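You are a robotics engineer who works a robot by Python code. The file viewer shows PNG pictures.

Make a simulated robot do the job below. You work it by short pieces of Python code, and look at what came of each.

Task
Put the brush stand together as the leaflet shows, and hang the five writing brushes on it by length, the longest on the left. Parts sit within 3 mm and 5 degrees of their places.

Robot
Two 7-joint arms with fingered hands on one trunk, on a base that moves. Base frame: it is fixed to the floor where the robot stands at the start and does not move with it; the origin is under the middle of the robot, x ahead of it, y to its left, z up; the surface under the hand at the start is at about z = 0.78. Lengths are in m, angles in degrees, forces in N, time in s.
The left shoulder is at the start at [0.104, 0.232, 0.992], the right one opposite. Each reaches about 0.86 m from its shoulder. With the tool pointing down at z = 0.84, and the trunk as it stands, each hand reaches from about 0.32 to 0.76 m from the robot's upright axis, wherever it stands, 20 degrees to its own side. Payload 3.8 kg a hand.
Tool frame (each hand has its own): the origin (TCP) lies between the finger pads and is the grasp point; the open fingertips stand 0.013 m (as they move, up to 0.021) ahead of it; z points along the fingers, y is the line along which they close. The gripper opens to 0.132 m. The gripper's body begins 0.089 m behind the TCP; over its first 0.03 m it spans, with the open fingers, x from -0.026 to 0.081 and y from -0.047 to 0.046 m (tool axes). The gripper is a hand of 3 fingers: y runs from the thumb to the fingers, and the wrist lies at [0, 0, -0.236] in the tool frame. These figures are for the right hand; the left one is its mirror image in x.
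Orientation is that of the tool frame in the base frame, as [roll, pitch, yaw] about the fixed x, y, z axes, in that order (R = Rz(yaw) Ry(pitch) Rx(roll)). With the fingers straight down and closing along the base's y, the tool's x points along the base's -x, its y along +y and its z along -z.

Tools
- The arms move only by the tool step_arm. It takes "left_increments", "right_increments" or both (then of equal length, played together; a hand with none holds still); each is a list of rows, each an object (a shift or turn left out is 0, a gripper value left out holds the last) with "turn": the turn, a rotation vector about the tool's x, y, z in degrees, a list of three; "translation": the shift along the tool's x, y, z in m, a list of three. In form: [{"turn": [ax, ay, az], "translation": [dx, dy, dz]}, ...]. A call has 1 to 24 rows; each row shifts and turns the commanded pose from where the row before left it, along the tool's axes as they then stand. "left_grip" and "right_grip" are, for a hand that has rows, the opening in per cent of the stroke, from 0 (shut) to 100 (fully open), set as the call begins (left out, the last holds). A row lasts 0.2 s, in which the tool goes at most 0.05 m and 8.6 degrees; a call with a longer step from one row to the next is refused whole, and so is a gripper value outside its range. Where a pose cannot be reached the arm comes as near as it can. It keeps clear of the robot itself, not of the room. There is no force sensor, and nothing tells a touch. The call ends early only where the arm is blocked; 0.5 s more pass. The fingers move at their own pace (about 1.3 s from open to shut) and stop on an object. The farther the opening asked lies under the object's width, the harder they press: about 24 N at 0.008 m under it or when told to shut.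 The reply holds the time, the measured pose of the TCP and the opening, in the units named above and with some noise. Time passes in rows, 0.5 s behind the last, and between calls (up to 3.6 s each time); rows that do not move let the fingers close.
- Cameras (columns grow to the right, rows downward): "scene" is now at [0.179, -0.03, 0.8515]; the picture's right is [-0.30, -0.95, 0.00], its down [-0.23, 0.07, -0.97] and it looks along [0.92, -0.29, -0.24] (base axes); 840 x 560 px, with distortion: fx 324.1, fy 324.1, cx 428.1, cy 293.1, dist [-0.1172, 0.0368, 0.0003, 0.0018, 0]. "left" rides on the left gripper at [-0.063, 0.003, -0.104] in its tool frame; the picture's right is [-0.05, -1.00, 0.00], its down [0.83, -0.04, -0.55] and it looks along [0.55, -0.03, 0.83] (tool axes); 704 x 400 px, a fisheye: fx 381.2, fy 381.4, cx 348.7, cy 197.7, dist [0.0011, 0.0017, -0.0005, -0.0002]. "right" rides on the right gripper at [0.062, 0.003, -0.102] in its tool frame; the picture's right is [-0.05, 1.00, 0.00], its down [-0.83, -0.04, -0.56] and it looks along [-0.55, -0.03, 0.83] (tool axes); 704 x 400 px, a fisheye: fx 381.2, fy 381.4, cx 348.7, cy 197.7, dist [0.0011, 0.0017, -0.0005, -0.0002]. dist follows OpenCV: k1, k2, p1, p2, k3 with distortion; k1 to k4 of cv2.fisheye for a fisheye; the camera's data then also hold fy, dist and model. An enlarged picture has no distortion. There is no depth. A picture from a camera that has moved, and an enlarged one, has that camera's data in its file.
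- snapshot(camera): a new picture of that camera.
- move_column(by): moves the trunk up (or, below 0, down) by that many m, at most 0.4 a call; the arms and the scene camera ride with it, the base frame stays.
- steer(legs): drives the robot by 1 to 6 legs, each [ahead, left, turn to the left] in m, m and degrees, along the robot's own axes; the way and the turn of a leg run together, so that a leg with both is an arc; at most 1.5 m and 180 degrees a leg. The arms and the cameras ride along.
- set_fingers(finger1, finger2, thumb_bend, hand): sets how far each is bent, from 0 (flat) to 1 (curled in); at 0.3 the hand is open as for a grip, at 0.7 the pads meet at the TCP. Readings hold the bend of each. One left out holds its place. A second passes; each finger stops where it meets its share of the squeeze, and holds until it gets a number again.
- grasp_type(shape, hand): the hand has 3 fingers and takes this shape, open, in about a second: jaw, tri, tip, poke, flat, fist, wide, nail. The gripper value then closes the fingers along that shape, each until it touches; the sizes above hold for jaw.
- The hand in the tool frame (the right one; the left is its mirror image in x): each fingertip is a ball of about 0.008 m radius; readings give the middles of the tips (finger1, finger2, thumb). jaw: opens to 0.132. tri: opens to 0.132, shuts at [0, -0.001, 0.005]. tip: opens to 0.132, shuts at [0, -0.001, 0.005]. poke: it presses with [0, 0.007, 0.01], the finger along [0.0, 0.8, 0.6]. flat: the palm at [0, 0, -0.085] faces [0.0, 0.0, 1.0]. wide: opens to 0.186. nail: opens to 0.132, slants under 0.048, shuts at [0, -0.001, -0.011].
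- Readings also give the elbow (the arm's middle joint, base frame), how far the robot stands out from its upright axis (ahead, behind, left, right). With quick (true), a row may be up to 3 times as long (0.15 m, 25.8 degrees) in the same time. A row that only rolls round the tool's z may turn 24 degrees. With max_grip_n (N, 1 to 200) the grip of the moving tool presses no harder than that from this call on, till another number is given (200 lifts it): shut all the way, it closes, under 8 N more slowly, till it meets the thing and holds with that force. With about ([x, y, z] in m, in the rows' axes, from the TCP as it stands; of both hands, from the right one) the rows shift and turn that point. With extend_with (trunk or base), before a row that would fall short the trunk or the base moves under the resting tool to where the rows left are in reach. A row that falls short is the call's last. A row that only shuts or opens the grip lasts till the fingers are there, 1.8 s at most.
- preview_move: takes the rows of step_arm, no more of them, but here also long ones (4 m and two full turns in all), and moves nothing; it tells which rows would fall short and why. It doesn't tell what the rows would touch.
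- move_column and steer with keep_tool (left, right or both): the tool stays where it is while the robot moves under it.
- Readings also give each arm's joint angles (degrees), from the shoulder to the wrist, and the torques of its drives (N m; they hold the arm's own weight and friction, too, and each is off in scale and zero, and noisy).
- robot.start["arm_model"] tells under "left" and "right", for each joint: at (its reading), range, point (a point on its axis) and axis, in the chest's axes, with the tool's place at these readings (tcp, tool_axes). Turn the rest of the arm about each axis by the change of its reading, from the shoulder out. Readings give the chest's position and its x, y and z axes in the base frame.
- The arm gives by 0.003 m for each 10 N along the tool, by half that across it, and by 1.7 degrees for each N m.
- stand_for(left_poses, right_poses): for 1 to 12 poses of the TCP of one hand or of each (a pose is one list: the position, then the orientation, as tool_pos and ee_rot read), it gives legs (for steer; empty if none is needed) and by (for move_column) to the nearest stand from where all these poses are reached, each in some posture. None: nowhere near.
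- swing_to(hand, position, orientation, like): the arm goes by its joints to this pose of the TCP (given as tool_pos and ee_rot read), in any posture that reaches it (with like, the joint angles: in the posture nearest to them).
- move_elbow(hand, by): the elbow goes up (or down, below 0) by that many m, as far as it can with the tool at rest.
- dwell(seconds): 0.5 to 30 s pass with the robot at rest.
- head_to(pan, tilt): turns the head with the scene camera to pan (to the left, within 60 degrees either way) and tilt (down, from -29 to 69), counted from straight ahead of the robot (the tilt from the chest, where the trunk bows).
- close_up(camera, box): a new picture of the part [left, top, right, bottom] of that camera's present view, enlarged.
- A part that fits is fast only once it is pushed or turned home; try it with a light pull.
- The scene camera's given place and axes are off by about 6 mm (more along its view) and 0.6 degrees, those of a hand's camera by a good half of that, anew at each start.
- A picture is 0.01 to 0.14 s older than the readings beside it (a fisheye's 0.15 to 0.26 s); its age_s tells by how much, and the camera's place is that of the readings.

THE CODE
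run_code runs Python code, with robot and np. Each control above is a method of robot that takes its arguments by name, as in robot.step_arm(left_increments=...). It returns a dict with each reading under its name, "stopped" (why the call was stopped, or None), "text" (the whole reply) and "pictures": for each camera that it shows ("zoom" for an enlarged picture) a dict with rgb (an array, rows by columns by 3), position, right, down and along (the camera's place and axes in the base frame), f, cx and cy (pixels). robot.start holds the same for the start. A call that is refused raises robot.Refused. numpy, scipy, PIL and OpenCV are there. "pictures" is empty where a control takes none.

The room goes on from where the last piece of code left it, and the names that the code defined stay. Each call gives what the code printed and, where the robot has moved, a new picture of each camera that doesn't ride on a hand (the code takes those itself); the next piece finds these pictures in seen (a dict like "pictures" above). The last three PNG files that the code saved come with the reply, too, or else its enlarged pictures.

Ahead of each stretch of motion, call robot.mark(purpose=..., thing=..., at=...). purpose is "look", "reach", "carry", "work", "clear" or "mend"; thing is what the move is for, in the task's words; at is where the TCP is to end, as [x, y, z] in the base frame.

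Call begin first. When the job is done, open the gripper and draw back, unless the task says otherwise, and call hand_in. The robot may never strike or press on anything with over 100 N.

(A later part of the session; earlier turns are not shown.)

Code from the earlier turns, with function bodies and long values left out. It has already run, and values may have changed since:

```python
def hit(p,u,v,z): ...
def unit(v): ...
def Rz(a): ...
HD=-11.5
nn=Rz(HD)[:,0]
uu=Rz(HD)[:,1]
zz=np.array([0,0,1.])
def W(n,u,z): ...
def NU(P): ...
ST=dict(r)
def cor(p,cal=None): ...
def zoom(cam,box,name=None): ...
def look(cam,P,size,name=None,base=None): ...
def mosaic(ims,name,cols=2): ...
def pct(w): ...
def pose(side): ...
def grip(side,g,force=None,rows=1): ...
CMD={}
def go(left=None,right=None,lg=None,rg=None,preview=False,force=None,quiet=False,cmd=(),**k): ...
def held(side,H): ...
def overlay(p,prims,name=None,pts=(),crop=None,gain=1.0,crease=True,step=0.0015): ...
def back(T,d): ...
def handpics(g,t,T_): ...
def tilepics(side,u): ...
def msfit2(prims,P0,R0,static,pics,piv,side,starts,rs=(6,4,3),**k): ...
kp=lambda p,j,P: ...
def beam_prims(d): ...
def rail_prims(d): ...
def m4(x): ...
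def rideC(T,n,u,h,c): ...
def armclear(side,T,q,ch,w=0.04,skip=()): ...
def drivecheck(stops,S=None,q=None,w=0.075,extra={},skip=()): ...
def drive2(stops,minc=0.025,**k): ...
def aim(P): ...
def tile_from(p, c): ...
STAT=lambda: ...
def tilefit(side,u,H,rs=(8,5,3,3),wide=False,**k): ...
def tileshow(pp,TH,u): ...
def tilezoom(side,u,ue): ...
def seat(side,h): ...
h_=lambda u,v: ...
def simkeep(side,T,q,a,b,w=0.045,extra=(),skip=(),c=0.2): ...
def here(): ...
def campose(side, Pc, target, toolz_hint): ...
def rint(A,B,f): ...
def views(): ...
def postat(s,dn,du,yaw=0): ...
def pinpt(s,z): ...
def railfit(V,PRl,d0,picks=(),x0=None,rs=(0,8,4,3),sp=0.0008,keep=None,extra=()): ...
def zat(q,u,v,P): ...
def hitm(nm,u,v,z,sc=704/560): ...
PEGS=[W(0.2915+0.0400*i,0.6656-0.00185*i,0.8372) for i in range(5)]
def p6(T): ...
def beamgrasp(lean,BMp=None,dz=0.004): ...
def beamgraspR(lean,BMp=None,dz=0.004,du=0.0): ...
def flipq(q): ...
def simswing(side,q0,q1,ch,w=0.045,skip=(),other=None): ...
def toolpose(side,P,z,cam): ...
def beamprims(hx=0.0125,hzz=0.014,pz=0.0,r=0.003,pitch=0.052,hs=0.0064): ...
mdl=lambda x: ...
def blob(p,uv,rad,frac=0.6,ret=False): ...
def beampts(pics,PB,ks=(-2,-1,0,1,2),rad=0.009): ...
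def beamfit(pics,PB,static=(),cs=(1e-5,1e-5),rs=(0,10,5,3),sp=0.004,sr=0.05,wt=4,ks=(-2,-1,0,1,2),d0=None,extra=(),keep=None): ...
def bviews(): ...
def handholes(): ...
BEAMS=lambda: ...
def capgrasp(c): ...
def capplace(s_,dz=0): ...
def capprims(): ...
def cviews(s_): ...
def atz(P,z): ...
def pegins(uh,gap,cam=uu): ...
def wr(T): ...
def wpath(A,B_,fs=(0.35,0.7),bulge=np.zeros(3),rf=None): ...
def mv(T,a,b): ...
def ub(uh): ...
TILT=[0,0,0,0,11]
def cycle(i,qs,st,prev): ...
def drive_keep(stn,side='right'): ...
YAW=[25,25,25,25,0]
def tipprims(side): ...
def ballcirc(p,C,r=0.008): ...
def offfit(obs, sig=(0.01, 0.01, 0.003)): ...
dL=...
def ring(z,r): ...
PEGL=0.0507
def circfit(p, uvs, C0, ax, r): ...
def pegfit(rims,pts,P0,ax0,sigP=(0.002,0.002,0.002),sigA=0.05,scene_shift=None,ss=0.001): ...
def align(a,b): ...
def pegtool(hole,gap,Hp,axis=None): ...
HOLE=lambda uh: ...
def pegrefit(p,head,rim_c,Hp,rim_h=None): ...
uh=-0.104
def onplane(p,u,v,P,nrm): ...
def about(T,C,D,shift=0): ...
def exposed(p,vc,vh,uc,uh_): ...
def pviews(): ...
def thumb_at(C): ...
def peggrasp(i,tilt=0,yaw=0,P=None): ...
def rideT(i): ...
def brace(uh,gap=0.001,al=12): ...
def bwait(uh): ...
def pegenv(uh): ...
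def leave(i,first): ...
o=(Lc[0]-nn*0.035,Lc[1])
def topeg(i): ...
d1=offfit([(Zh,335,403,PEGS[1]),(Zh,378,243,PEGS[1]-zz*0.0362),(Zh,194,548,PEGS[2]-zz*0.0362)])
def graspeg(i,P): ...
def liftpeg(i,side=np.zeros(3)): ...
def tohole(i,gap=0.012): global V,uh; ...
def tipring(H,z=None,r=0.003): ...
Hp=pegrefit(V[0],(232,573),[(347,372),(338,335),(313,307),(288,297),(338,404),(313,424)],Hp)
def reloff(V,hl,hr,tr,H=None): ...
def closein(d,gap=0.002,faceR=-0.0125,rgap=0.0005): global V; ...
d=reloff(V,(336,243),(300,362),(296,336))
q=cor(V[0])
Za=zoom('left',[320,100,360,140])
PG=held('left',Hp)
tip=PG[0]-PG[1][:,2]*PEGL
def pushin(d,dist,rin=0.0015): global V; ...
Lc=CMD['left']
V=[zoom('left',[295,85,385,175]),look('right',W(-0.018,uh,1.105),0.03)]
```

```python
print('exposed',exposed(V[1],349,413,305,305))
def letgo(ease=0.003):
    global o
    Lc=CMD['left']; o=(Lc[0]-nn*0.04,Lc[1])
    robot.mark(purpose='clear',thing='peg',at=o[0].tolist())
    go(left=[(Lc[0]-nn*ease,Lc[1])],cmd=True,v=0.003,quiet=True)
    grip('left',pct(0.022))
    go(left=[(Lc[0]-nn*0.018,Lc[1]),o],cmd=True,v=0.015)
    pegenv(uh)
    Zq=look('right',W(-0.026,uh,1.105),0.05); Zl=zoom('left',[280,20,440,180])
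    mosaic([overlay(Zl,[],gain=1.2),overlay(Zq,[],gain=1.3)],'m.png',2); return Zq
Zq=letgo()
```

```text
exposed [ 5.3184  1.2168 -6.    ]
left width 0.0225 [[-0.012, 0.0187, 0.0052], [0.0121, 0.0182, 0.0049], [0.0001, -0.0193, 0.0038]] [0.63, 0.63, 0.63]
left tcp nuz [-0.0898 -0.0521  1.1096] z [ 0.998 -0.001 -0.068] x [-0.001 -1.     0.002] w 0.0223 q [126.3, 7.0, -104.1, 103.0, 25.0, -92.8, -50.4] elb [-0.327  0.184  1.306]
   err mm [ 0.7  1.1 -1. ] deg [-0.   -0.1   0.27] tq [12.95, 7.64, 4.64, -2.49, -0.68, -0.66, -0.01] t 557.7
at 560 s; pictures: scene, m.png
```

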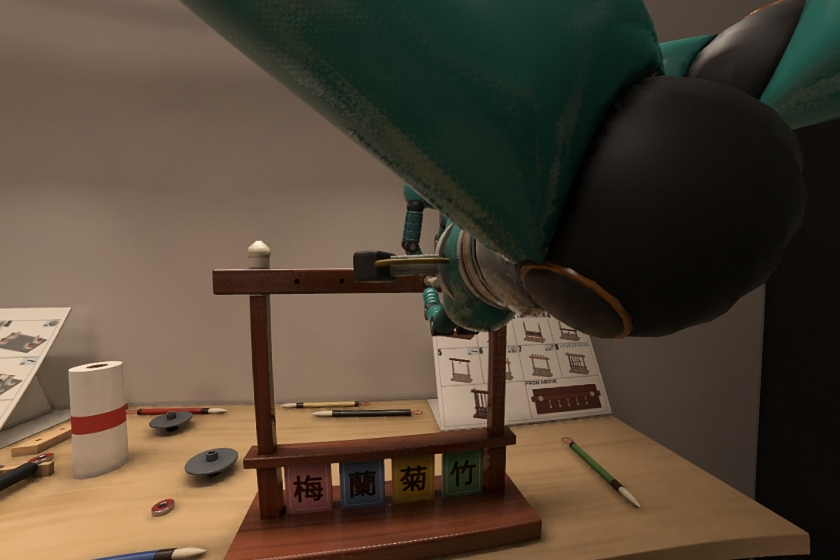

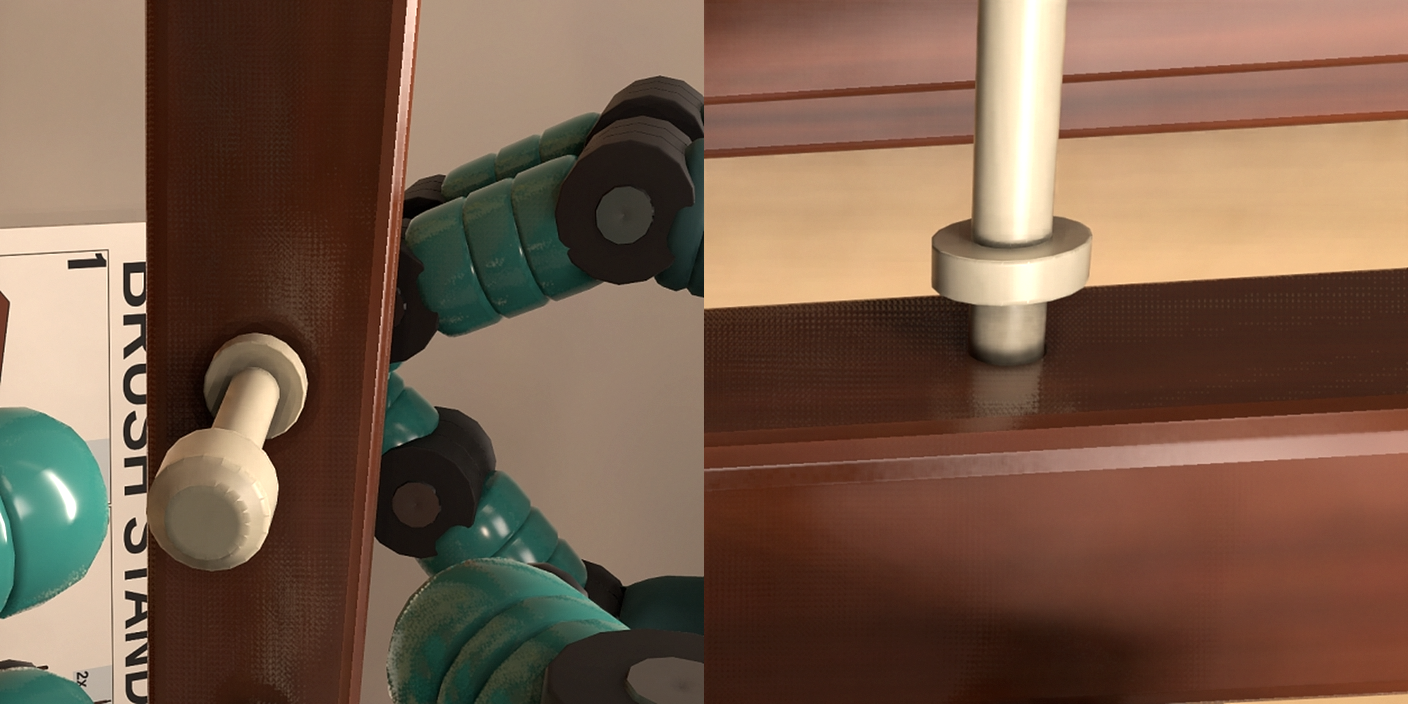

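```python
dL=(dL+d1)/2
robot.mark(purpose='reach',thing='peg',at=peggrasp(2,0,25)[0].tolist())
leave(1,[o])
Zh,Zs=topeg(2)
```

```text
n 24 ikerr 0.0 env (np.float64(0.023), 'right', 'f1b', 'peg-52', 0) self (np.float64(0.064), 'thb', 'cam', 0) margin {'left': (12, 6), 'right': (19, 6)} {'left': ([99.0, 88.0, -85.0, 89.0, 107.0, -85.0, -20.0], [-0.54, 0.55, 1.28]), 'right': ([109.0, 47.0, -76.0, 60.0, 93.0, -93.0, -40.0], [-0.2, -0.23, 1.29])}
left tcp nuz [-0.2293  0.5308  1.0465] z [ 0.065 -0.033 -0.997] x [0.471 0.882 0.001] w 0.0223 q [91.1, 86.5, -74.5, 88.9, 104.2, -88.0, -18.8] elb [-0.542  0.558  1.266]
   err mm [ 1. -1.  1.] deg [ 0.14  0.12 -0.02] tq [11.79, 5.31, 6.34, -0.98, -0.05, 0.08, 0.05] t 566.6
right tcp nuz [ 0.0499 -0.0213  1.1203] z [ 0.21  -0.004 -0.978] x [-0.978  0.001 -0.21 ] w 0.0002 q [105.3, 45.9, -68.8, 59.7, 87.4, -96.6, -39.9] elb [-0.196 -0.229  1.272]
   err mm [-1.6 -1.3  0.3] deg [-0.24 -0.1  -0.09] tq [17.58, 5.46, 5.81, 0.09, -0.19, 0.03, -0.03] t 566.6
keep 0.0002 (np.float64(0.015), 'f1a', 'tbeam', np.float64(1.0)) [100.  71. -66.  92. 100. -92. -67.] [-0.28 -0.11  1.28]
riding arm (np.float64(0.08), 'peg', 'roll', np.float64(0.82))
base [-0.3407  0.4108] -33.8
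kept to mm [ 0.4 -2.1 -2. ] t 577.9
right tcp nuz [ 0.0502 -0.0234  1.1183] z [ 0.205 -0.005 -0.979] x [-0.979 -0.003 -0.205] w 0.0002 q [96.1, 68.6, -61.0, 90.9, 97.1, -94.5, -67.6] elb [-0.272 -0.111  1.267]
left tcp nuz [0.2647 0.5994 1.0475] z [ 0.033 -0.064 -0.997] x [0.905 0.425 0.002] w 0.0223 q [90.9, 86.4, -74.6, 89.0, 104.1, -87.9, -18.8] elb [0.032 0.807 1.267]
n 8 ikerr 0.0001 env (np.float64(0.014), 'left', 'thc', 'leafBe', 6) self (np.float64(0.349), 'upper', 'upper', 0) margin {'left': (29, 6)} {'left': ([73.0, 64.0, -79.0, 43.0, 104.0, -71.0, -50.0], [0.08, 0.73, 1.15])}
left tcp nuz [0.3722 0.6655 0.8644] z [ 0.033 -0.066 -0.997] x [0.905 0.426 0.002] w 0.0223 q [74.6, 66.1, -77.3, 46.4, 103.1, -73.4, -47.9] elb [0.079 0.741 1.166]
   err mm [ 1.1  0.4 -1.2] deg [ 0.13 -0.05  0.2 ] tq [14.37, 9.09, 4.26, -0.76, -0.02, 0.12, 0.04] t 584.6
at 587 s; pictures: scene, m.png
```

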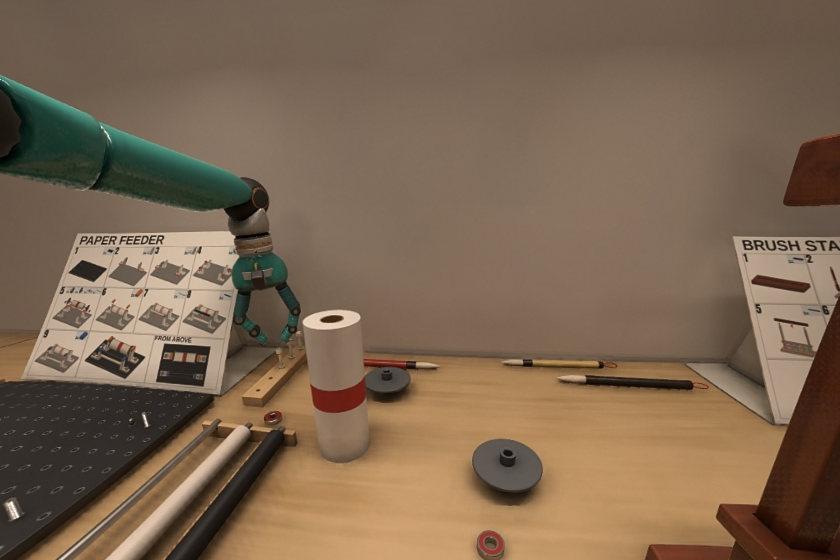

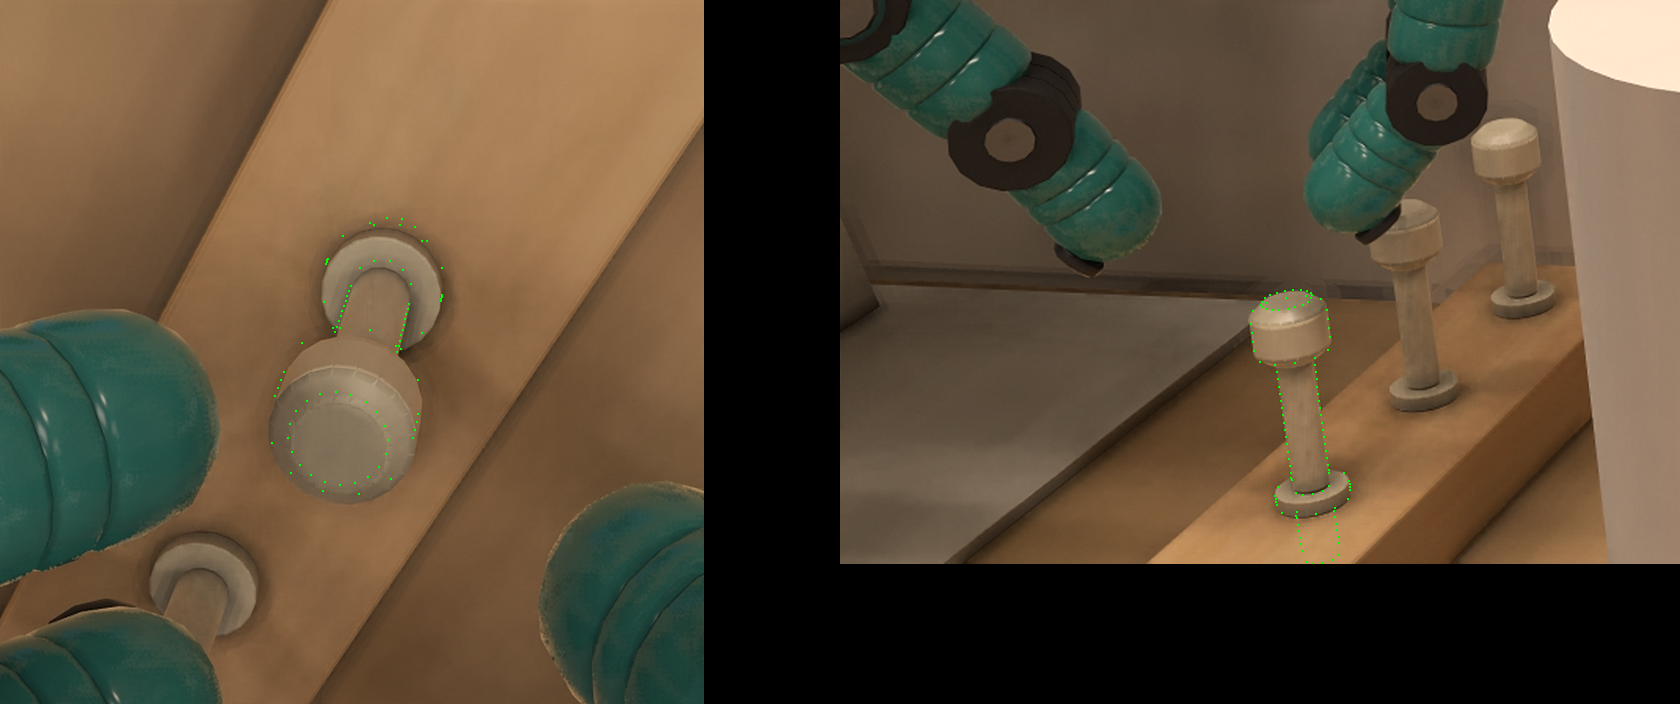

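```python
d2=offfit([(Zh,340,446,PEGS[2]),(Zh,381,291,PEGS[2]-zz*0.0362),(Zh,204,587,PEGS[3]-zz*0.0362)],sig=(0.01,0.01,0.001))
Ph=hit(cor(Zh),340,446,PEGS[2][2]+d2[2]); print(NU(Ph),NU(PEGS[2]+d2))
def graspeg(i,P):
    G=peggrasp(i,TILT[i],YAW[i],P)
    go(left=[back(G,0.014),G],v=0.012)
    e=pose('left')[0]-G[0]
    if np.linalg.norm(e)>0.0032: raise RuntimeError('off')
    grip('left',0,force=6)
    Zg=zoom('left',[265,75,415,225]); Zs=look('scene',PEGS[i]-zz*0.005,0.09)
    mosaic([overlay(Zg,[],pts=[P]),overlay(Zs,[],gain=1.2)],'m.png',2)
    return Zg,e
Zg,eg=graspeg(2,Ph)
```

```text
shift nuz mm [ 3.04 -0.05  0.16] res [-1.  -2.4  1.4  2.  -0.2  1. ]
[0.3747 0.662  0.8374] [0.3745 0.6618 0.8374]
left tcp nuz [0.3715 0.6623 0.8369] z [ 0.032 -0.071 -0.997] x [ 0.908  0.42  -0.   ] w 0.0223 q [72.1, 63.5, -76.6, 43.4, 103.0, -71.2, -49.6] elb [0.08  0.73  1.148]
   err mm [-1.1 -1.1  1.2] deg [-0.13 -0.04 -0.16] tq [14.79, 9.04, 4.18, -0.73, 0.01, 0.09, 0.02] t 590.5
left width 0.0011 [[-0.012, 0.0081, 0.0055], [0.0121, 0.0085, 0.006], [-0.0005, -0.0108, 0.0036]] [0.7, 0.7, 0.69]
at 594 s; pictures: scene, m.png
```

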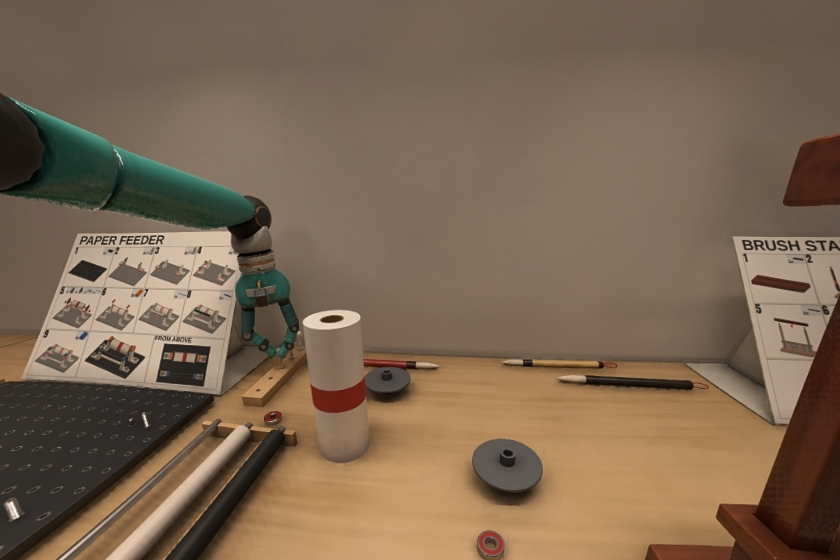

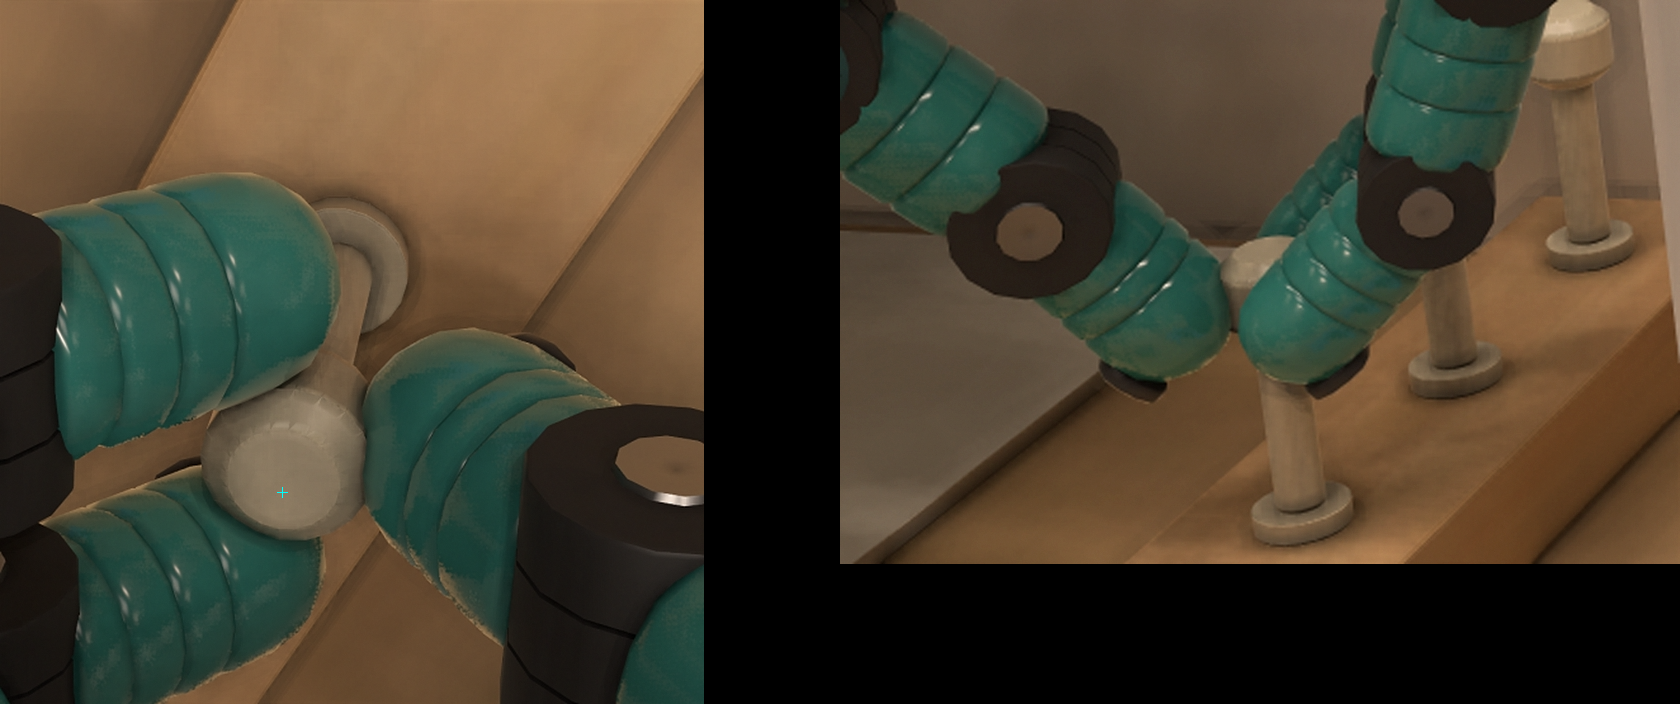

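```python
Zg=liftpeg(2)
```

```text
left tcp nuz [0.372  0.6635 0.8714] z [ 0.034 -0.07  -0.997] x [0.907 0.42  0.001] w 0.0012 q [74.5, 66.6, -75.6, 47.1, 102.2, -74.4, -47.7] elb [0.078 0.743 1.167]
   err mm [-0.6  0.   0.7] deg [-0.09 -0.11 -0.16] tq [15.07, 8.91, 4.58, -0.63, 0.04, -0.07, 0.02] t 596.4
[[-0.0126, 0.007, 0.0061], [0.0115, 0.009, 0.0051], [-0.0002, -0.0091, 0.0038]]
at 599 s; pictures: scene, m.png
```

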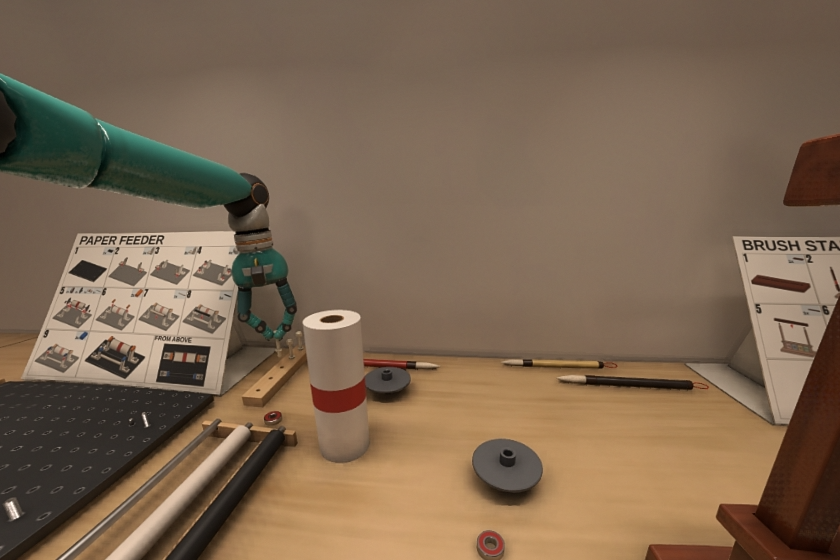

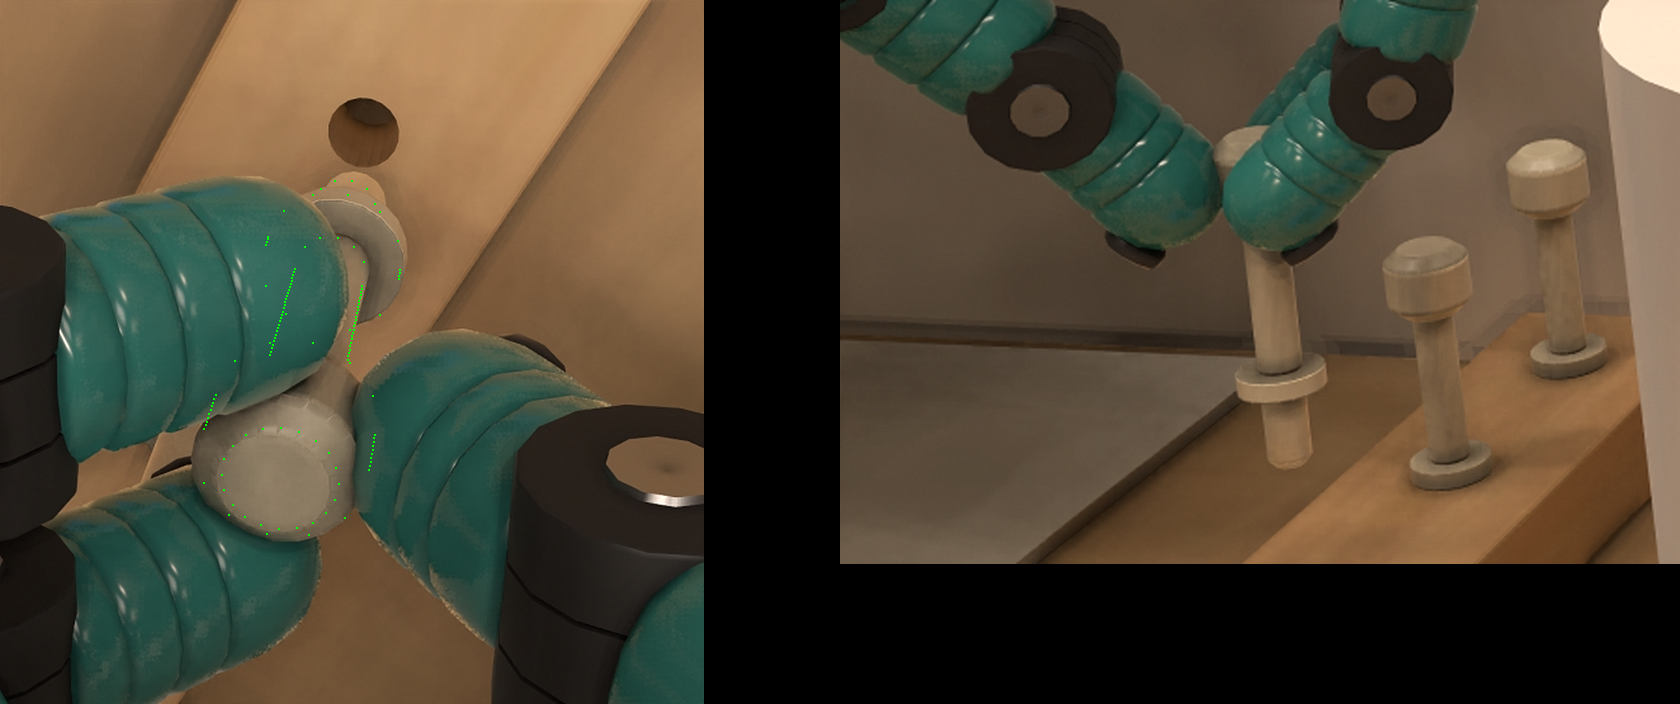

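```python
Hp=pegrefit(Zg,(273,482),[(403,262),(391,225),(365,204),(335,198),(395,297),(361,322)],Hp)
HOFF=W(-0.012,-0.002,0.0025)-W(-0.012,0,0)
tohole(2)
```

```text
res [-1.5  0.9  1.  -0.8  0.2  0.4  0.1 -0.1  0.1 -0.2  0.1  0.3 -0.3] head [ 1.42  2.49 -1.08] axis deg [-1.79 -5.44] tip [-0.17 -2.32 49.37]
n 7 ikerr 0.0 env (np.float64(0.028), 'left', 'thc', 'leafBe', 0) self (np.float64(0.349), 'upper', 'upper', 5) margin {'left': (26, 6)} {'left': ([89.0, 86.0, -72.0, 88.0, 104.0, -89.0, -20.0], [0.03, 0.81, 1.26])}
left tcp nuz [0.2695 0.6027 1.0451] z [ 0.028 -0.071 -0.997] x [ 0.907  0.42  -0.005] w 0.0013 q [90.2, 86.1, -74.2, 87.2, 104.2, -88.0, -20.5] elb [0.03  0.809 1.263]
   err mm [ 0.1 -0.6 -0.4] deg [-0.13  0.24 -0.16] tq [12.5, 4.78, 6.2, -1.24, 0.16, -0.03, -0.04] t 603.4
keep 0.0002 (np.float64(0.015), 'f1a', 'tbeam', np.float64(1.0)) [105.  55. -72.  67.  91. -95. -42.] [-0.21 -0.22  1.28]
riding arm (np.float64(0.089), 'peg', 'roll', np.float64(0.18))
base [-0.5943  0.067 ] 2.9
kept to mm [1.1 1.6 2.3] t 613.9
right tcp nuz [ 0.0512 -0.0218  1.1207] z [ 0.205 -0.006 -0.979] x [-0.979 -0.008 -0.205] w 0.0002 q [101.8, 53.3, -66.1, 65.6, 87.2, -97.8, -42.3] elb [-0.203 -0.221  1.265]
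left tcp nuz [-0.2271  0.5906  1.0444] z [ 0.064 -0.038 -0.997] x [ 0.474  0.88  -0.003] w 0.0013 q [90.2, 86.0, -74.2, 87.2, 104.3, -88.0, -20.6] elb [-0.542  0.612  1.264]
n 24 ikerr 0.0 env (np.float64(0.03), 'left', 'f2tip', 'peg-52', 23) self (np.float64(0.039), 'peg', 'f1b', 23) margin {'left': (13, 6), 'right': (17, 6)} {'left': ([129.0, 7.0, -108.0, 101.0, 27.0, -86.0, -48.0], [-0.33, 0.24, 1.32]), 'right': ([105.0, 57.0, -74.0, 72.0, 93.0, -93.0, -38.0], [-0.21, -0.23, 1.28])}
left tcp nuz [-0.0735  0.0006  1.1113] z [ 0.995 -0.036 -0.097] x [-0.036 -0.999  0.003] w 0.0012 q [124.7, 8.8, -104.0, 101.5, 23.5, -87.5, -52.4] elb [-0.322  0.25   1.306]
   err mm [-0.2  1.3  1.4] deg [-0.11  0.11 -0.24] tq [13.41, 7.85, 4.88, -1.98, -0.72, -0.69, -0.01] t 623.9
right tcp nuz [ 0.0385 -0.0195  1.1152] z [ 0.204 -0.001 -0.979] x [-0.979  0.003 -0.204] w 0.0002 q [100.4, 55.0, -65.5, 70.6, 87.6, -97.5, -38.6] elb [-0.205 -0.231  1.265]
   err mm [0.  0.5 0.2] deg [ 0.    0.24 -0.17] tq [16.34, 5.03, 6.23, 0.03, -0.17, 0.06, -0.04] t 623.9
at 627 s; pictures: scene, m.png
```

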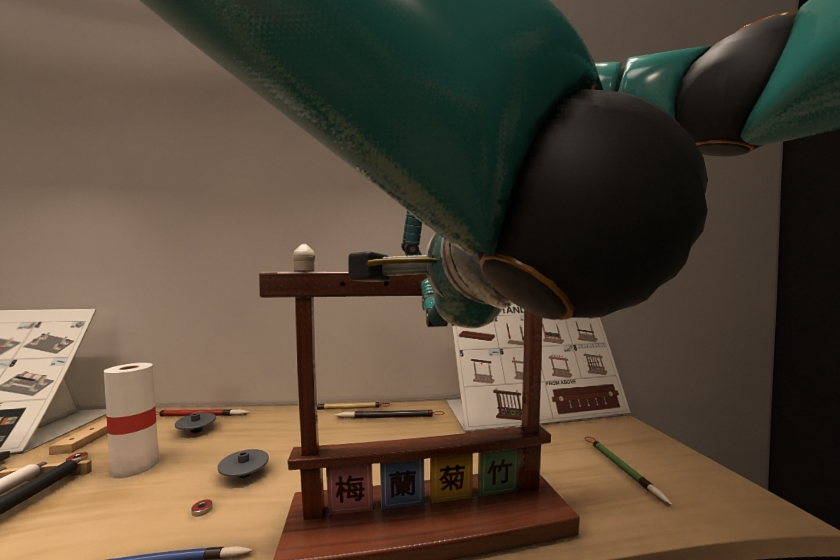

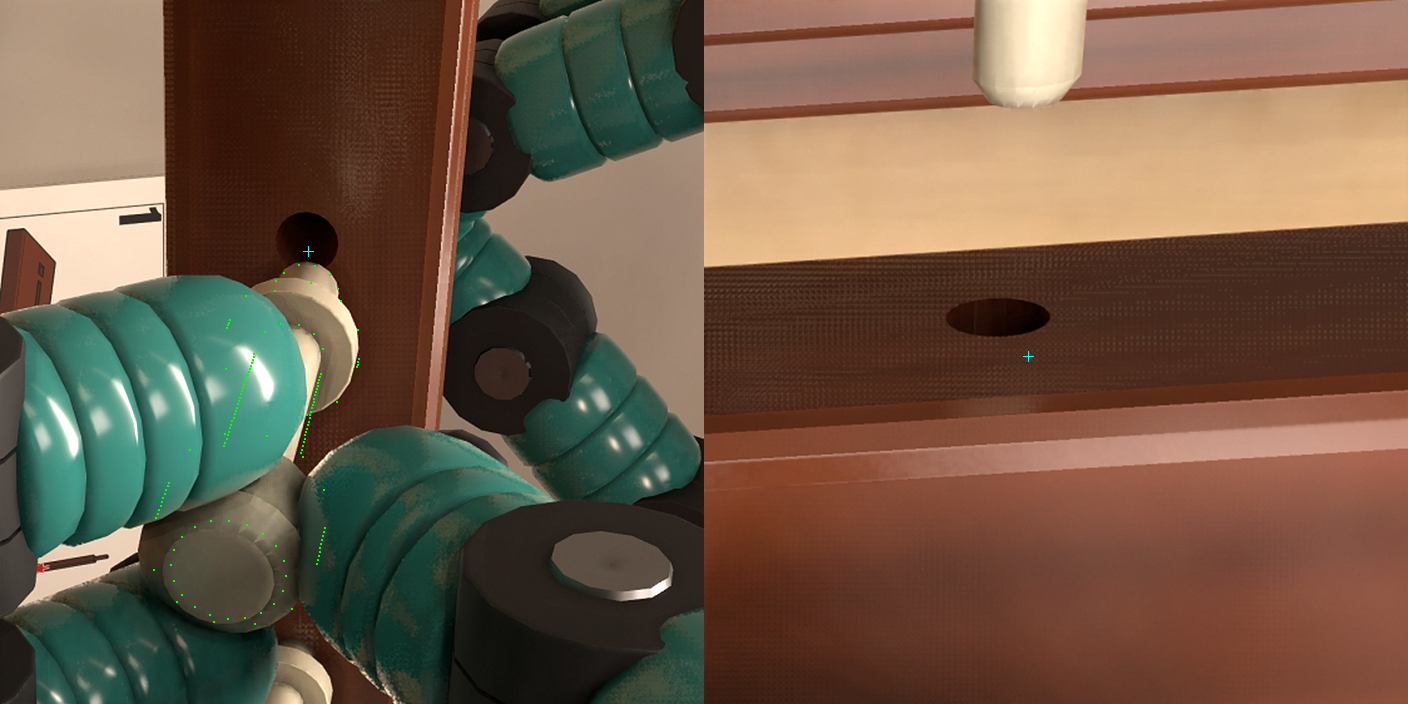

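```python
Hp=pegrefit(V[0],(219,573),[(354,355),(344,319),(319,298),(290,292),(345,387),(315,411)],Hp)
d=reloff(V,(307,240),(294,317),(319,101))
fR=NU(hit(cor(V[1]),294,317,1.105))[0]
if np.abs(d-nn*(d@nn)).max()<0.003: closein(d,faceR=fR,rgap=0.0)
```

```text
res [-0.9  1.9  1.  -2.5 -0.9 -0.1  0.2  0.1  0.1 -0.3 -0.1  0.1 -0.1] head [ 1.71  3.15 -0.98] axis deg [-2.41 -6.07] tip [-0.43 -2.22 49.39]
tip - hole nuz mm [-11.87   0.19   1.49] res mm [-0.08  0.21 -0.16 -0.07] hole R [-0.0145 -0.0021  1.105 ] hole L [-0.0123 -0.0009  1.1072] axis [0.38 0.53]
left tcp nuz [-0.0634 -0.0002  1.1095] z [ 0.994 -0.037 -0.102] x [-0.037 -0.999  0.001] w 0.0012 q [124.3, 9.0, -104.1, 99.6, 23.5, -85.5, -53.2] elb [-0.318  0.251  1.303]
   err mm [ 0.2 -0.9 -0.8] deg [ 0.14 -0.23  0.28] tq [13.03, 7.65, 4.6, -1.99, -0.84, -0.48, 0.02] t 629.9
right tcp nuz [ 0.0326 -0.0181  1.1153] z [ 0.206  0.002 -0.979] x [-0.979 -0.003 -0.206] w 0.0002 q [100.1, 55.9, -65.1, 72.7, 87.9, -97.6, -37.8] elb [-0.209 -0.237  1.266]
   err mm [-0.2  1.9  0.3] deg [0.05 0.11 0.2 ] tq [15.69, 4.82, 6.32, -0.43, -0.1, 0.04, -0.08] t 629.9
at 633 s; pictures: scene, m.png
```

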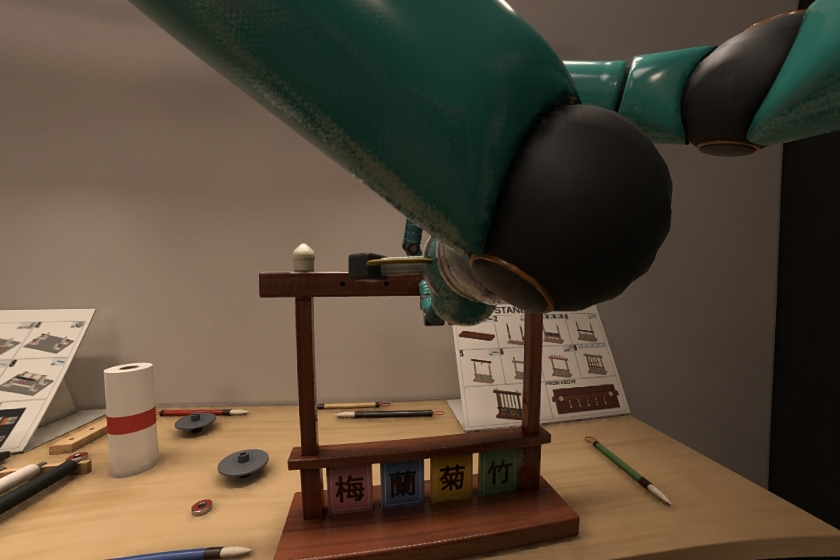

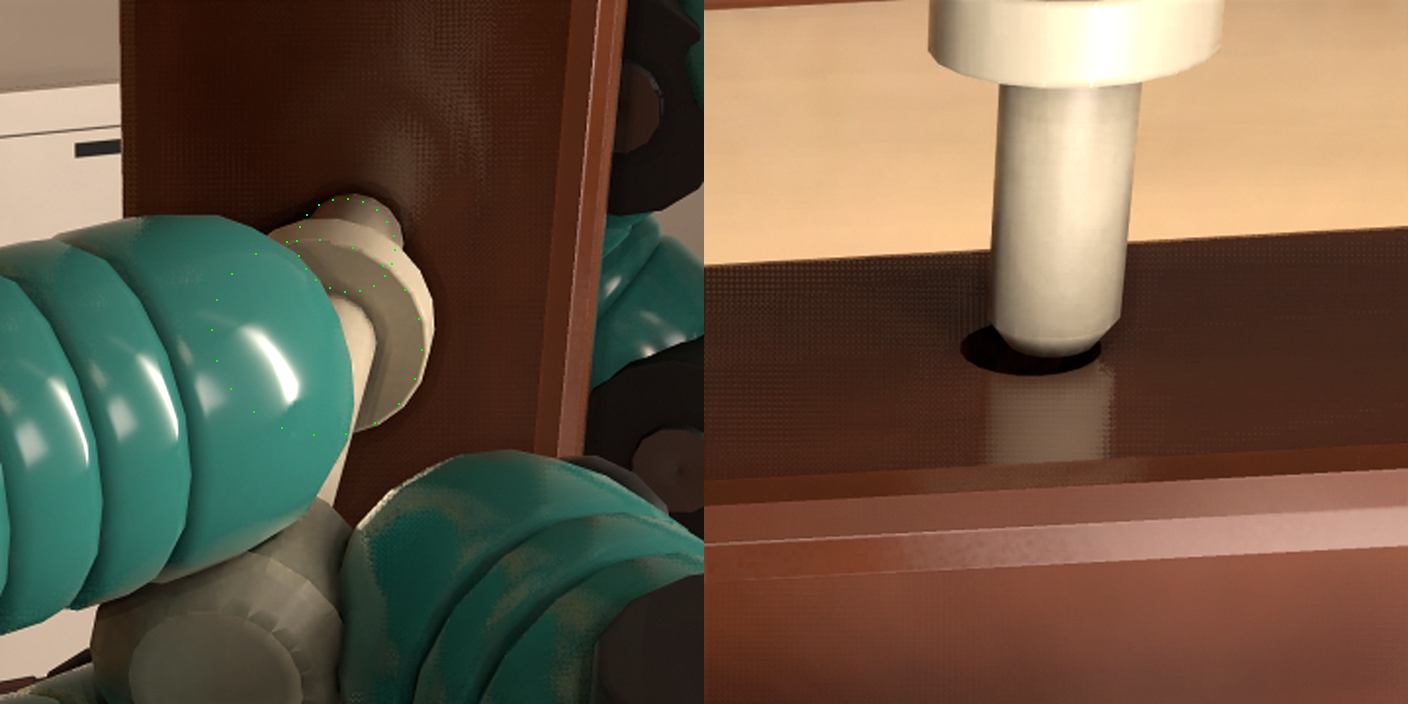

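```python
Za=zoom('left',[315,90,375,150])
print('right only',((NU(hit(cor(V[1]),350,343,1.105))-NU(hit(cor(V[1]),327,348,1.105)))*1e3).round(2),NU(hit(cor(V[1]),327,348,1.105)))
PG=held('left',Hp); tip=PG[0]-PG[1][:,2]*PEGL; print(NU(tip))
# beam edges in the left picture give the hole's height
a=onplane(V[0],122,120,tip,nn); b=onplane(V[0],563,120,tip,nn); c=onplane(V[0],588,120,tip,nn); print(NU(a),NU(b),NU(c))
mosaic([overlay(Za,[],gain=2.6),overlay(zoom('left',[300,20,400,120]),[],gain=1.5)],'m.png',2)
```

```text
right only [-0.17  1.02  0.  ] [-0.0161 -0.0002  1.105 ]
[-0.014  -0.0016  1.1066]
[-0.014   0.0045  1.0927] [-0.014   0.0069  1.119 ] [-0.014   0.007   1.1205]
at 635 s; pictures: m.png
```

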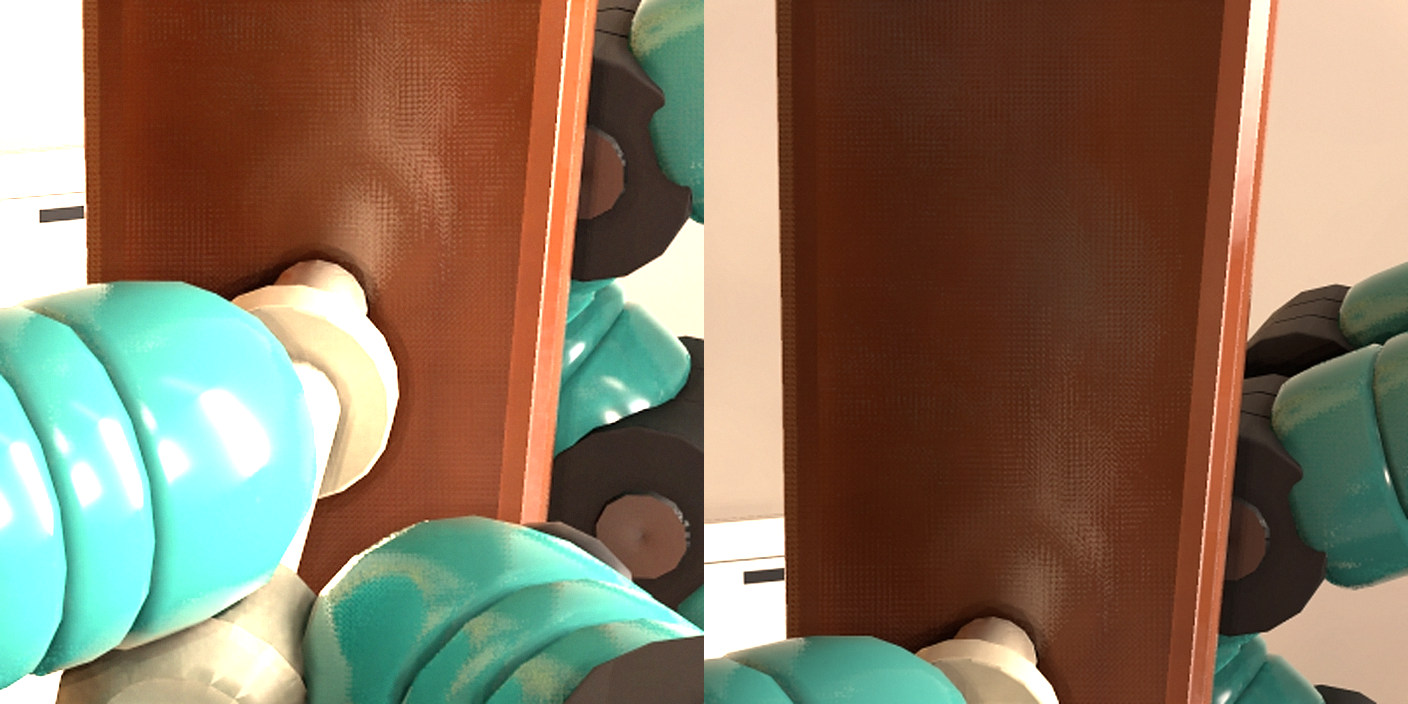

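```python
Lc=CMD['left']
go(left=[(Lc[0]-uu*0.0011+zz*0.0003,Lc[1]),(Lc[0]-uu*0.0011+zz*0.0003+nn*0.002,Lc[1])],v=0.001,cmd=True,rad=0.05)
def pv():
    global V
    V=[zoom('left',[295,85,385,175]),look('right',W(-0.018,uh,1.105),0.03)]
    mosaic([overlay(V[0],[],gain=1.2),overlay(V[1],[],gain=1.3)],'m.png',2)
pv(); print(ST['right_joint torques'])
```

```text
left tcp nuz [-0.061  -0.0001  1.109 ] z [ 0.994 -0.035 -0.102] x [-0.036 -0.999  0.001] w 0.0013 q [124.2, 8.8, -104.1, 99.0, 23.5, -85.1, -53.4] elb [-0.323  0.248  1.304]
   err mm [ 0.6  0.3 -1.5] deg [ 0.13 -0.21  0.38] tq [13.24, 7.14, 4.75, -2.33, -0.75, -0.55, 0.0] t 638.2
[15.97, 4.73, 6.29, -0.3, -0.12, 0.02, -0.08]
at 641 s; pictures: scene, m.png
```

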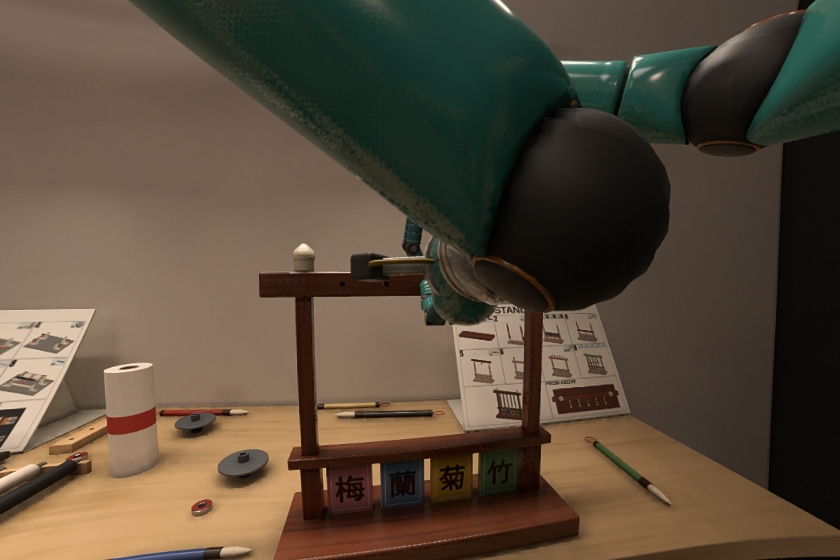

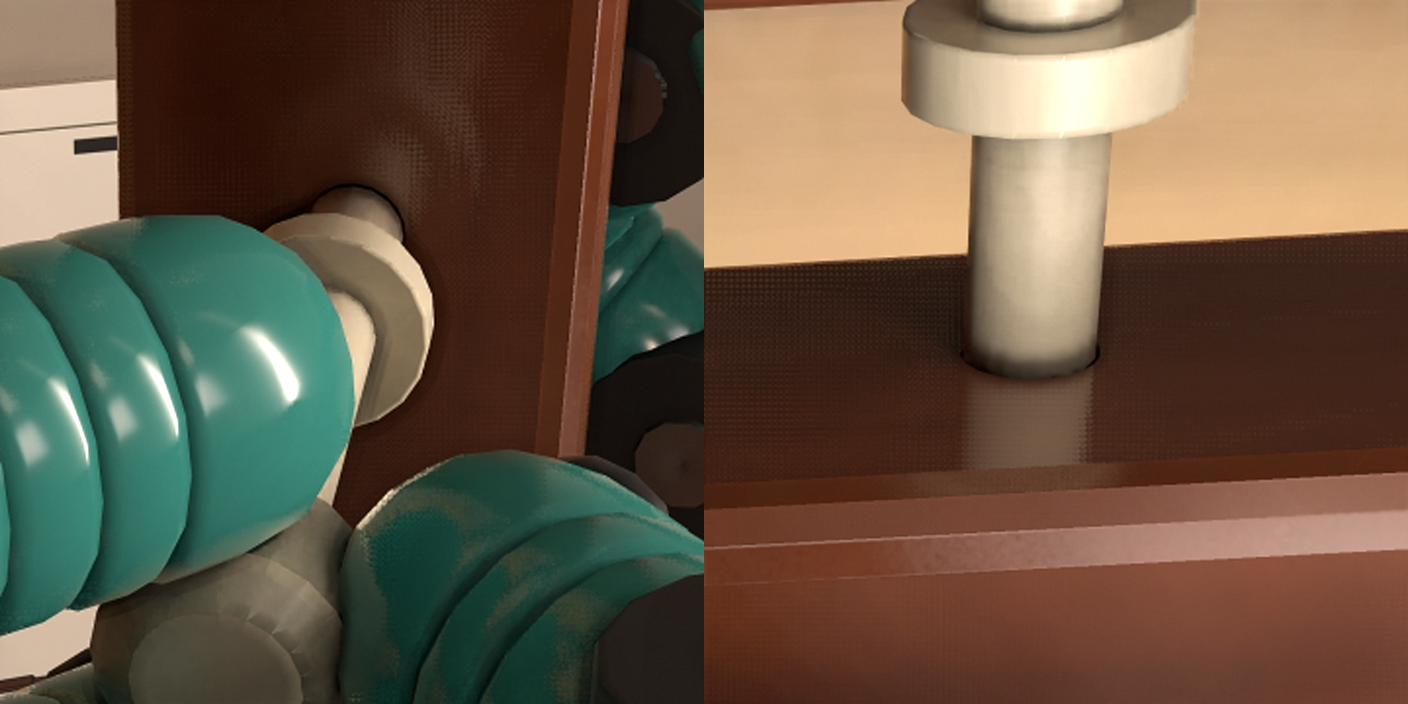

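```python
Lc=CMD['left']
go(left=[(Lc[0]+nn*0.0085+zz*0.0006,Lc[1])],v=0.002,cmd=True)
pv(); print(ST['right_joint torques'])
```

```text
left tcp nuz [-0.054  -0.0023  1.1107] z [ 0.994 -0.039 -0.107] x [-0.039 -0.999 -0.001] w 0.0017 q [123.9, 8.8, -104.2, 97.5, 23.4, -83.7, -54.0] elb [-0.326  0.251  1.301]
   err mm [-0.9 -1.9 -0.4] deg [0.28 0.03 0.16] tq [14.03, 9.1, 4.48, -3.72, -0.8, -0.63, -0.06] t 644.1
[15.85, 3.64, 6.11, 0.41, 0.52, -0.42, -0.15]
at 646 s; pictures: scene, m.png
```

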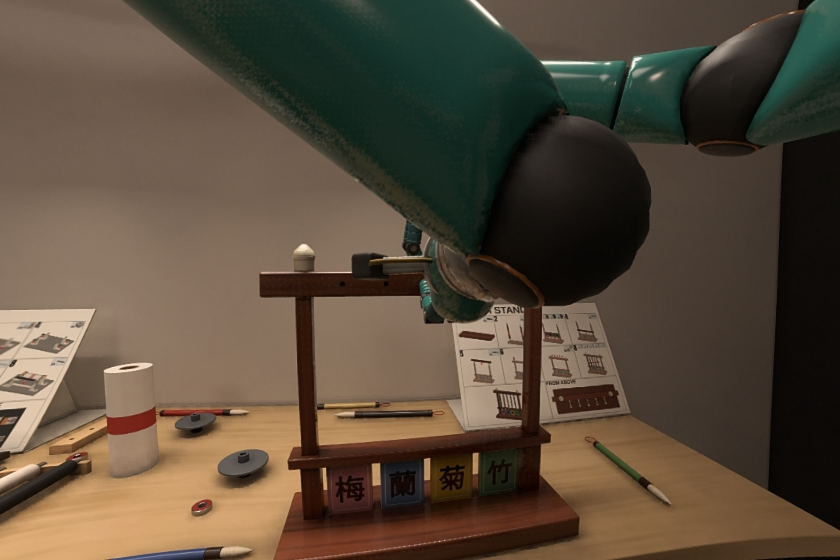

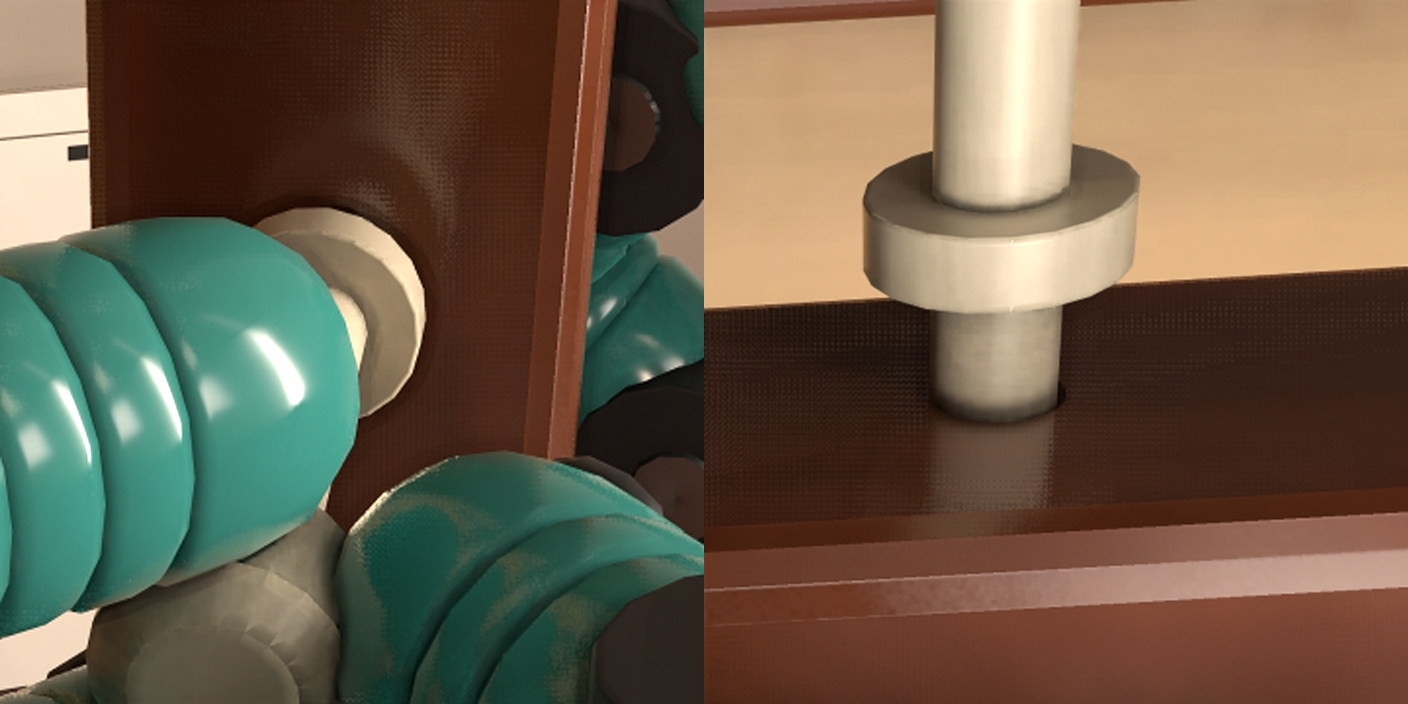

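```python
print('exposed',exposed(V[1],312,398,292,294))
Lc=CMD['left']
go(left=[(Lc[0]+nn*0.0022+uu*0.001,Lc[1])],v=0.002,cmd=True)
print(ST['right_joint torques'])
Zq=letgo()
```

```text
exposed [ 6.1369  1.4254 -6.    ]
left tcp nuz [-0.0524 -0.0009  1.1099] z [ 0.994 -0.038 -0.107] x [-0.038 -0.999  0.001] w 0.0018 q [123.8, 8.8, -104.3, 97.4, 23.2, -83.4, -54.0] elb [-0.322  0.253  1.3  ]
   err mm [-1.5 -1.6 -1.2] deg [0.16 0.08 0.25] tq [13.3, 9.5, 3.98, -4.05, -0.89, -0.66, -0.02] t 649.1
[15.76, 3.26, 6.07, 0.48, 0.78, -0.59, -0.19]
left width 0.0223 [[-0.012, 0.019, 0.005], [0.0119, 0.0202, 0.0049], [-0.0001, -0.0204, 0.0041]] [0.63, 0.63, 0.63]
left tcp nuz [-0.0916 -0.0012  1.1099] z [ 0.994 -0.037 -0.104] x [-0.037 -0.999  0.001] w 0.022 q [124.9, 9.0, -102.7, 104.5, 24.3, -90.3, -52.3] elb [-0.325  0.252  1.31 ]
   err mm [-0.7 -1.9 -1.2] deg [ 0.13 -0.09  0.27] tq [13.16, 7.18, 4.87, -1.95, -0.7, -0.7, -0.03] t 654.5
at 657 s; pictures: scene, m.png
```

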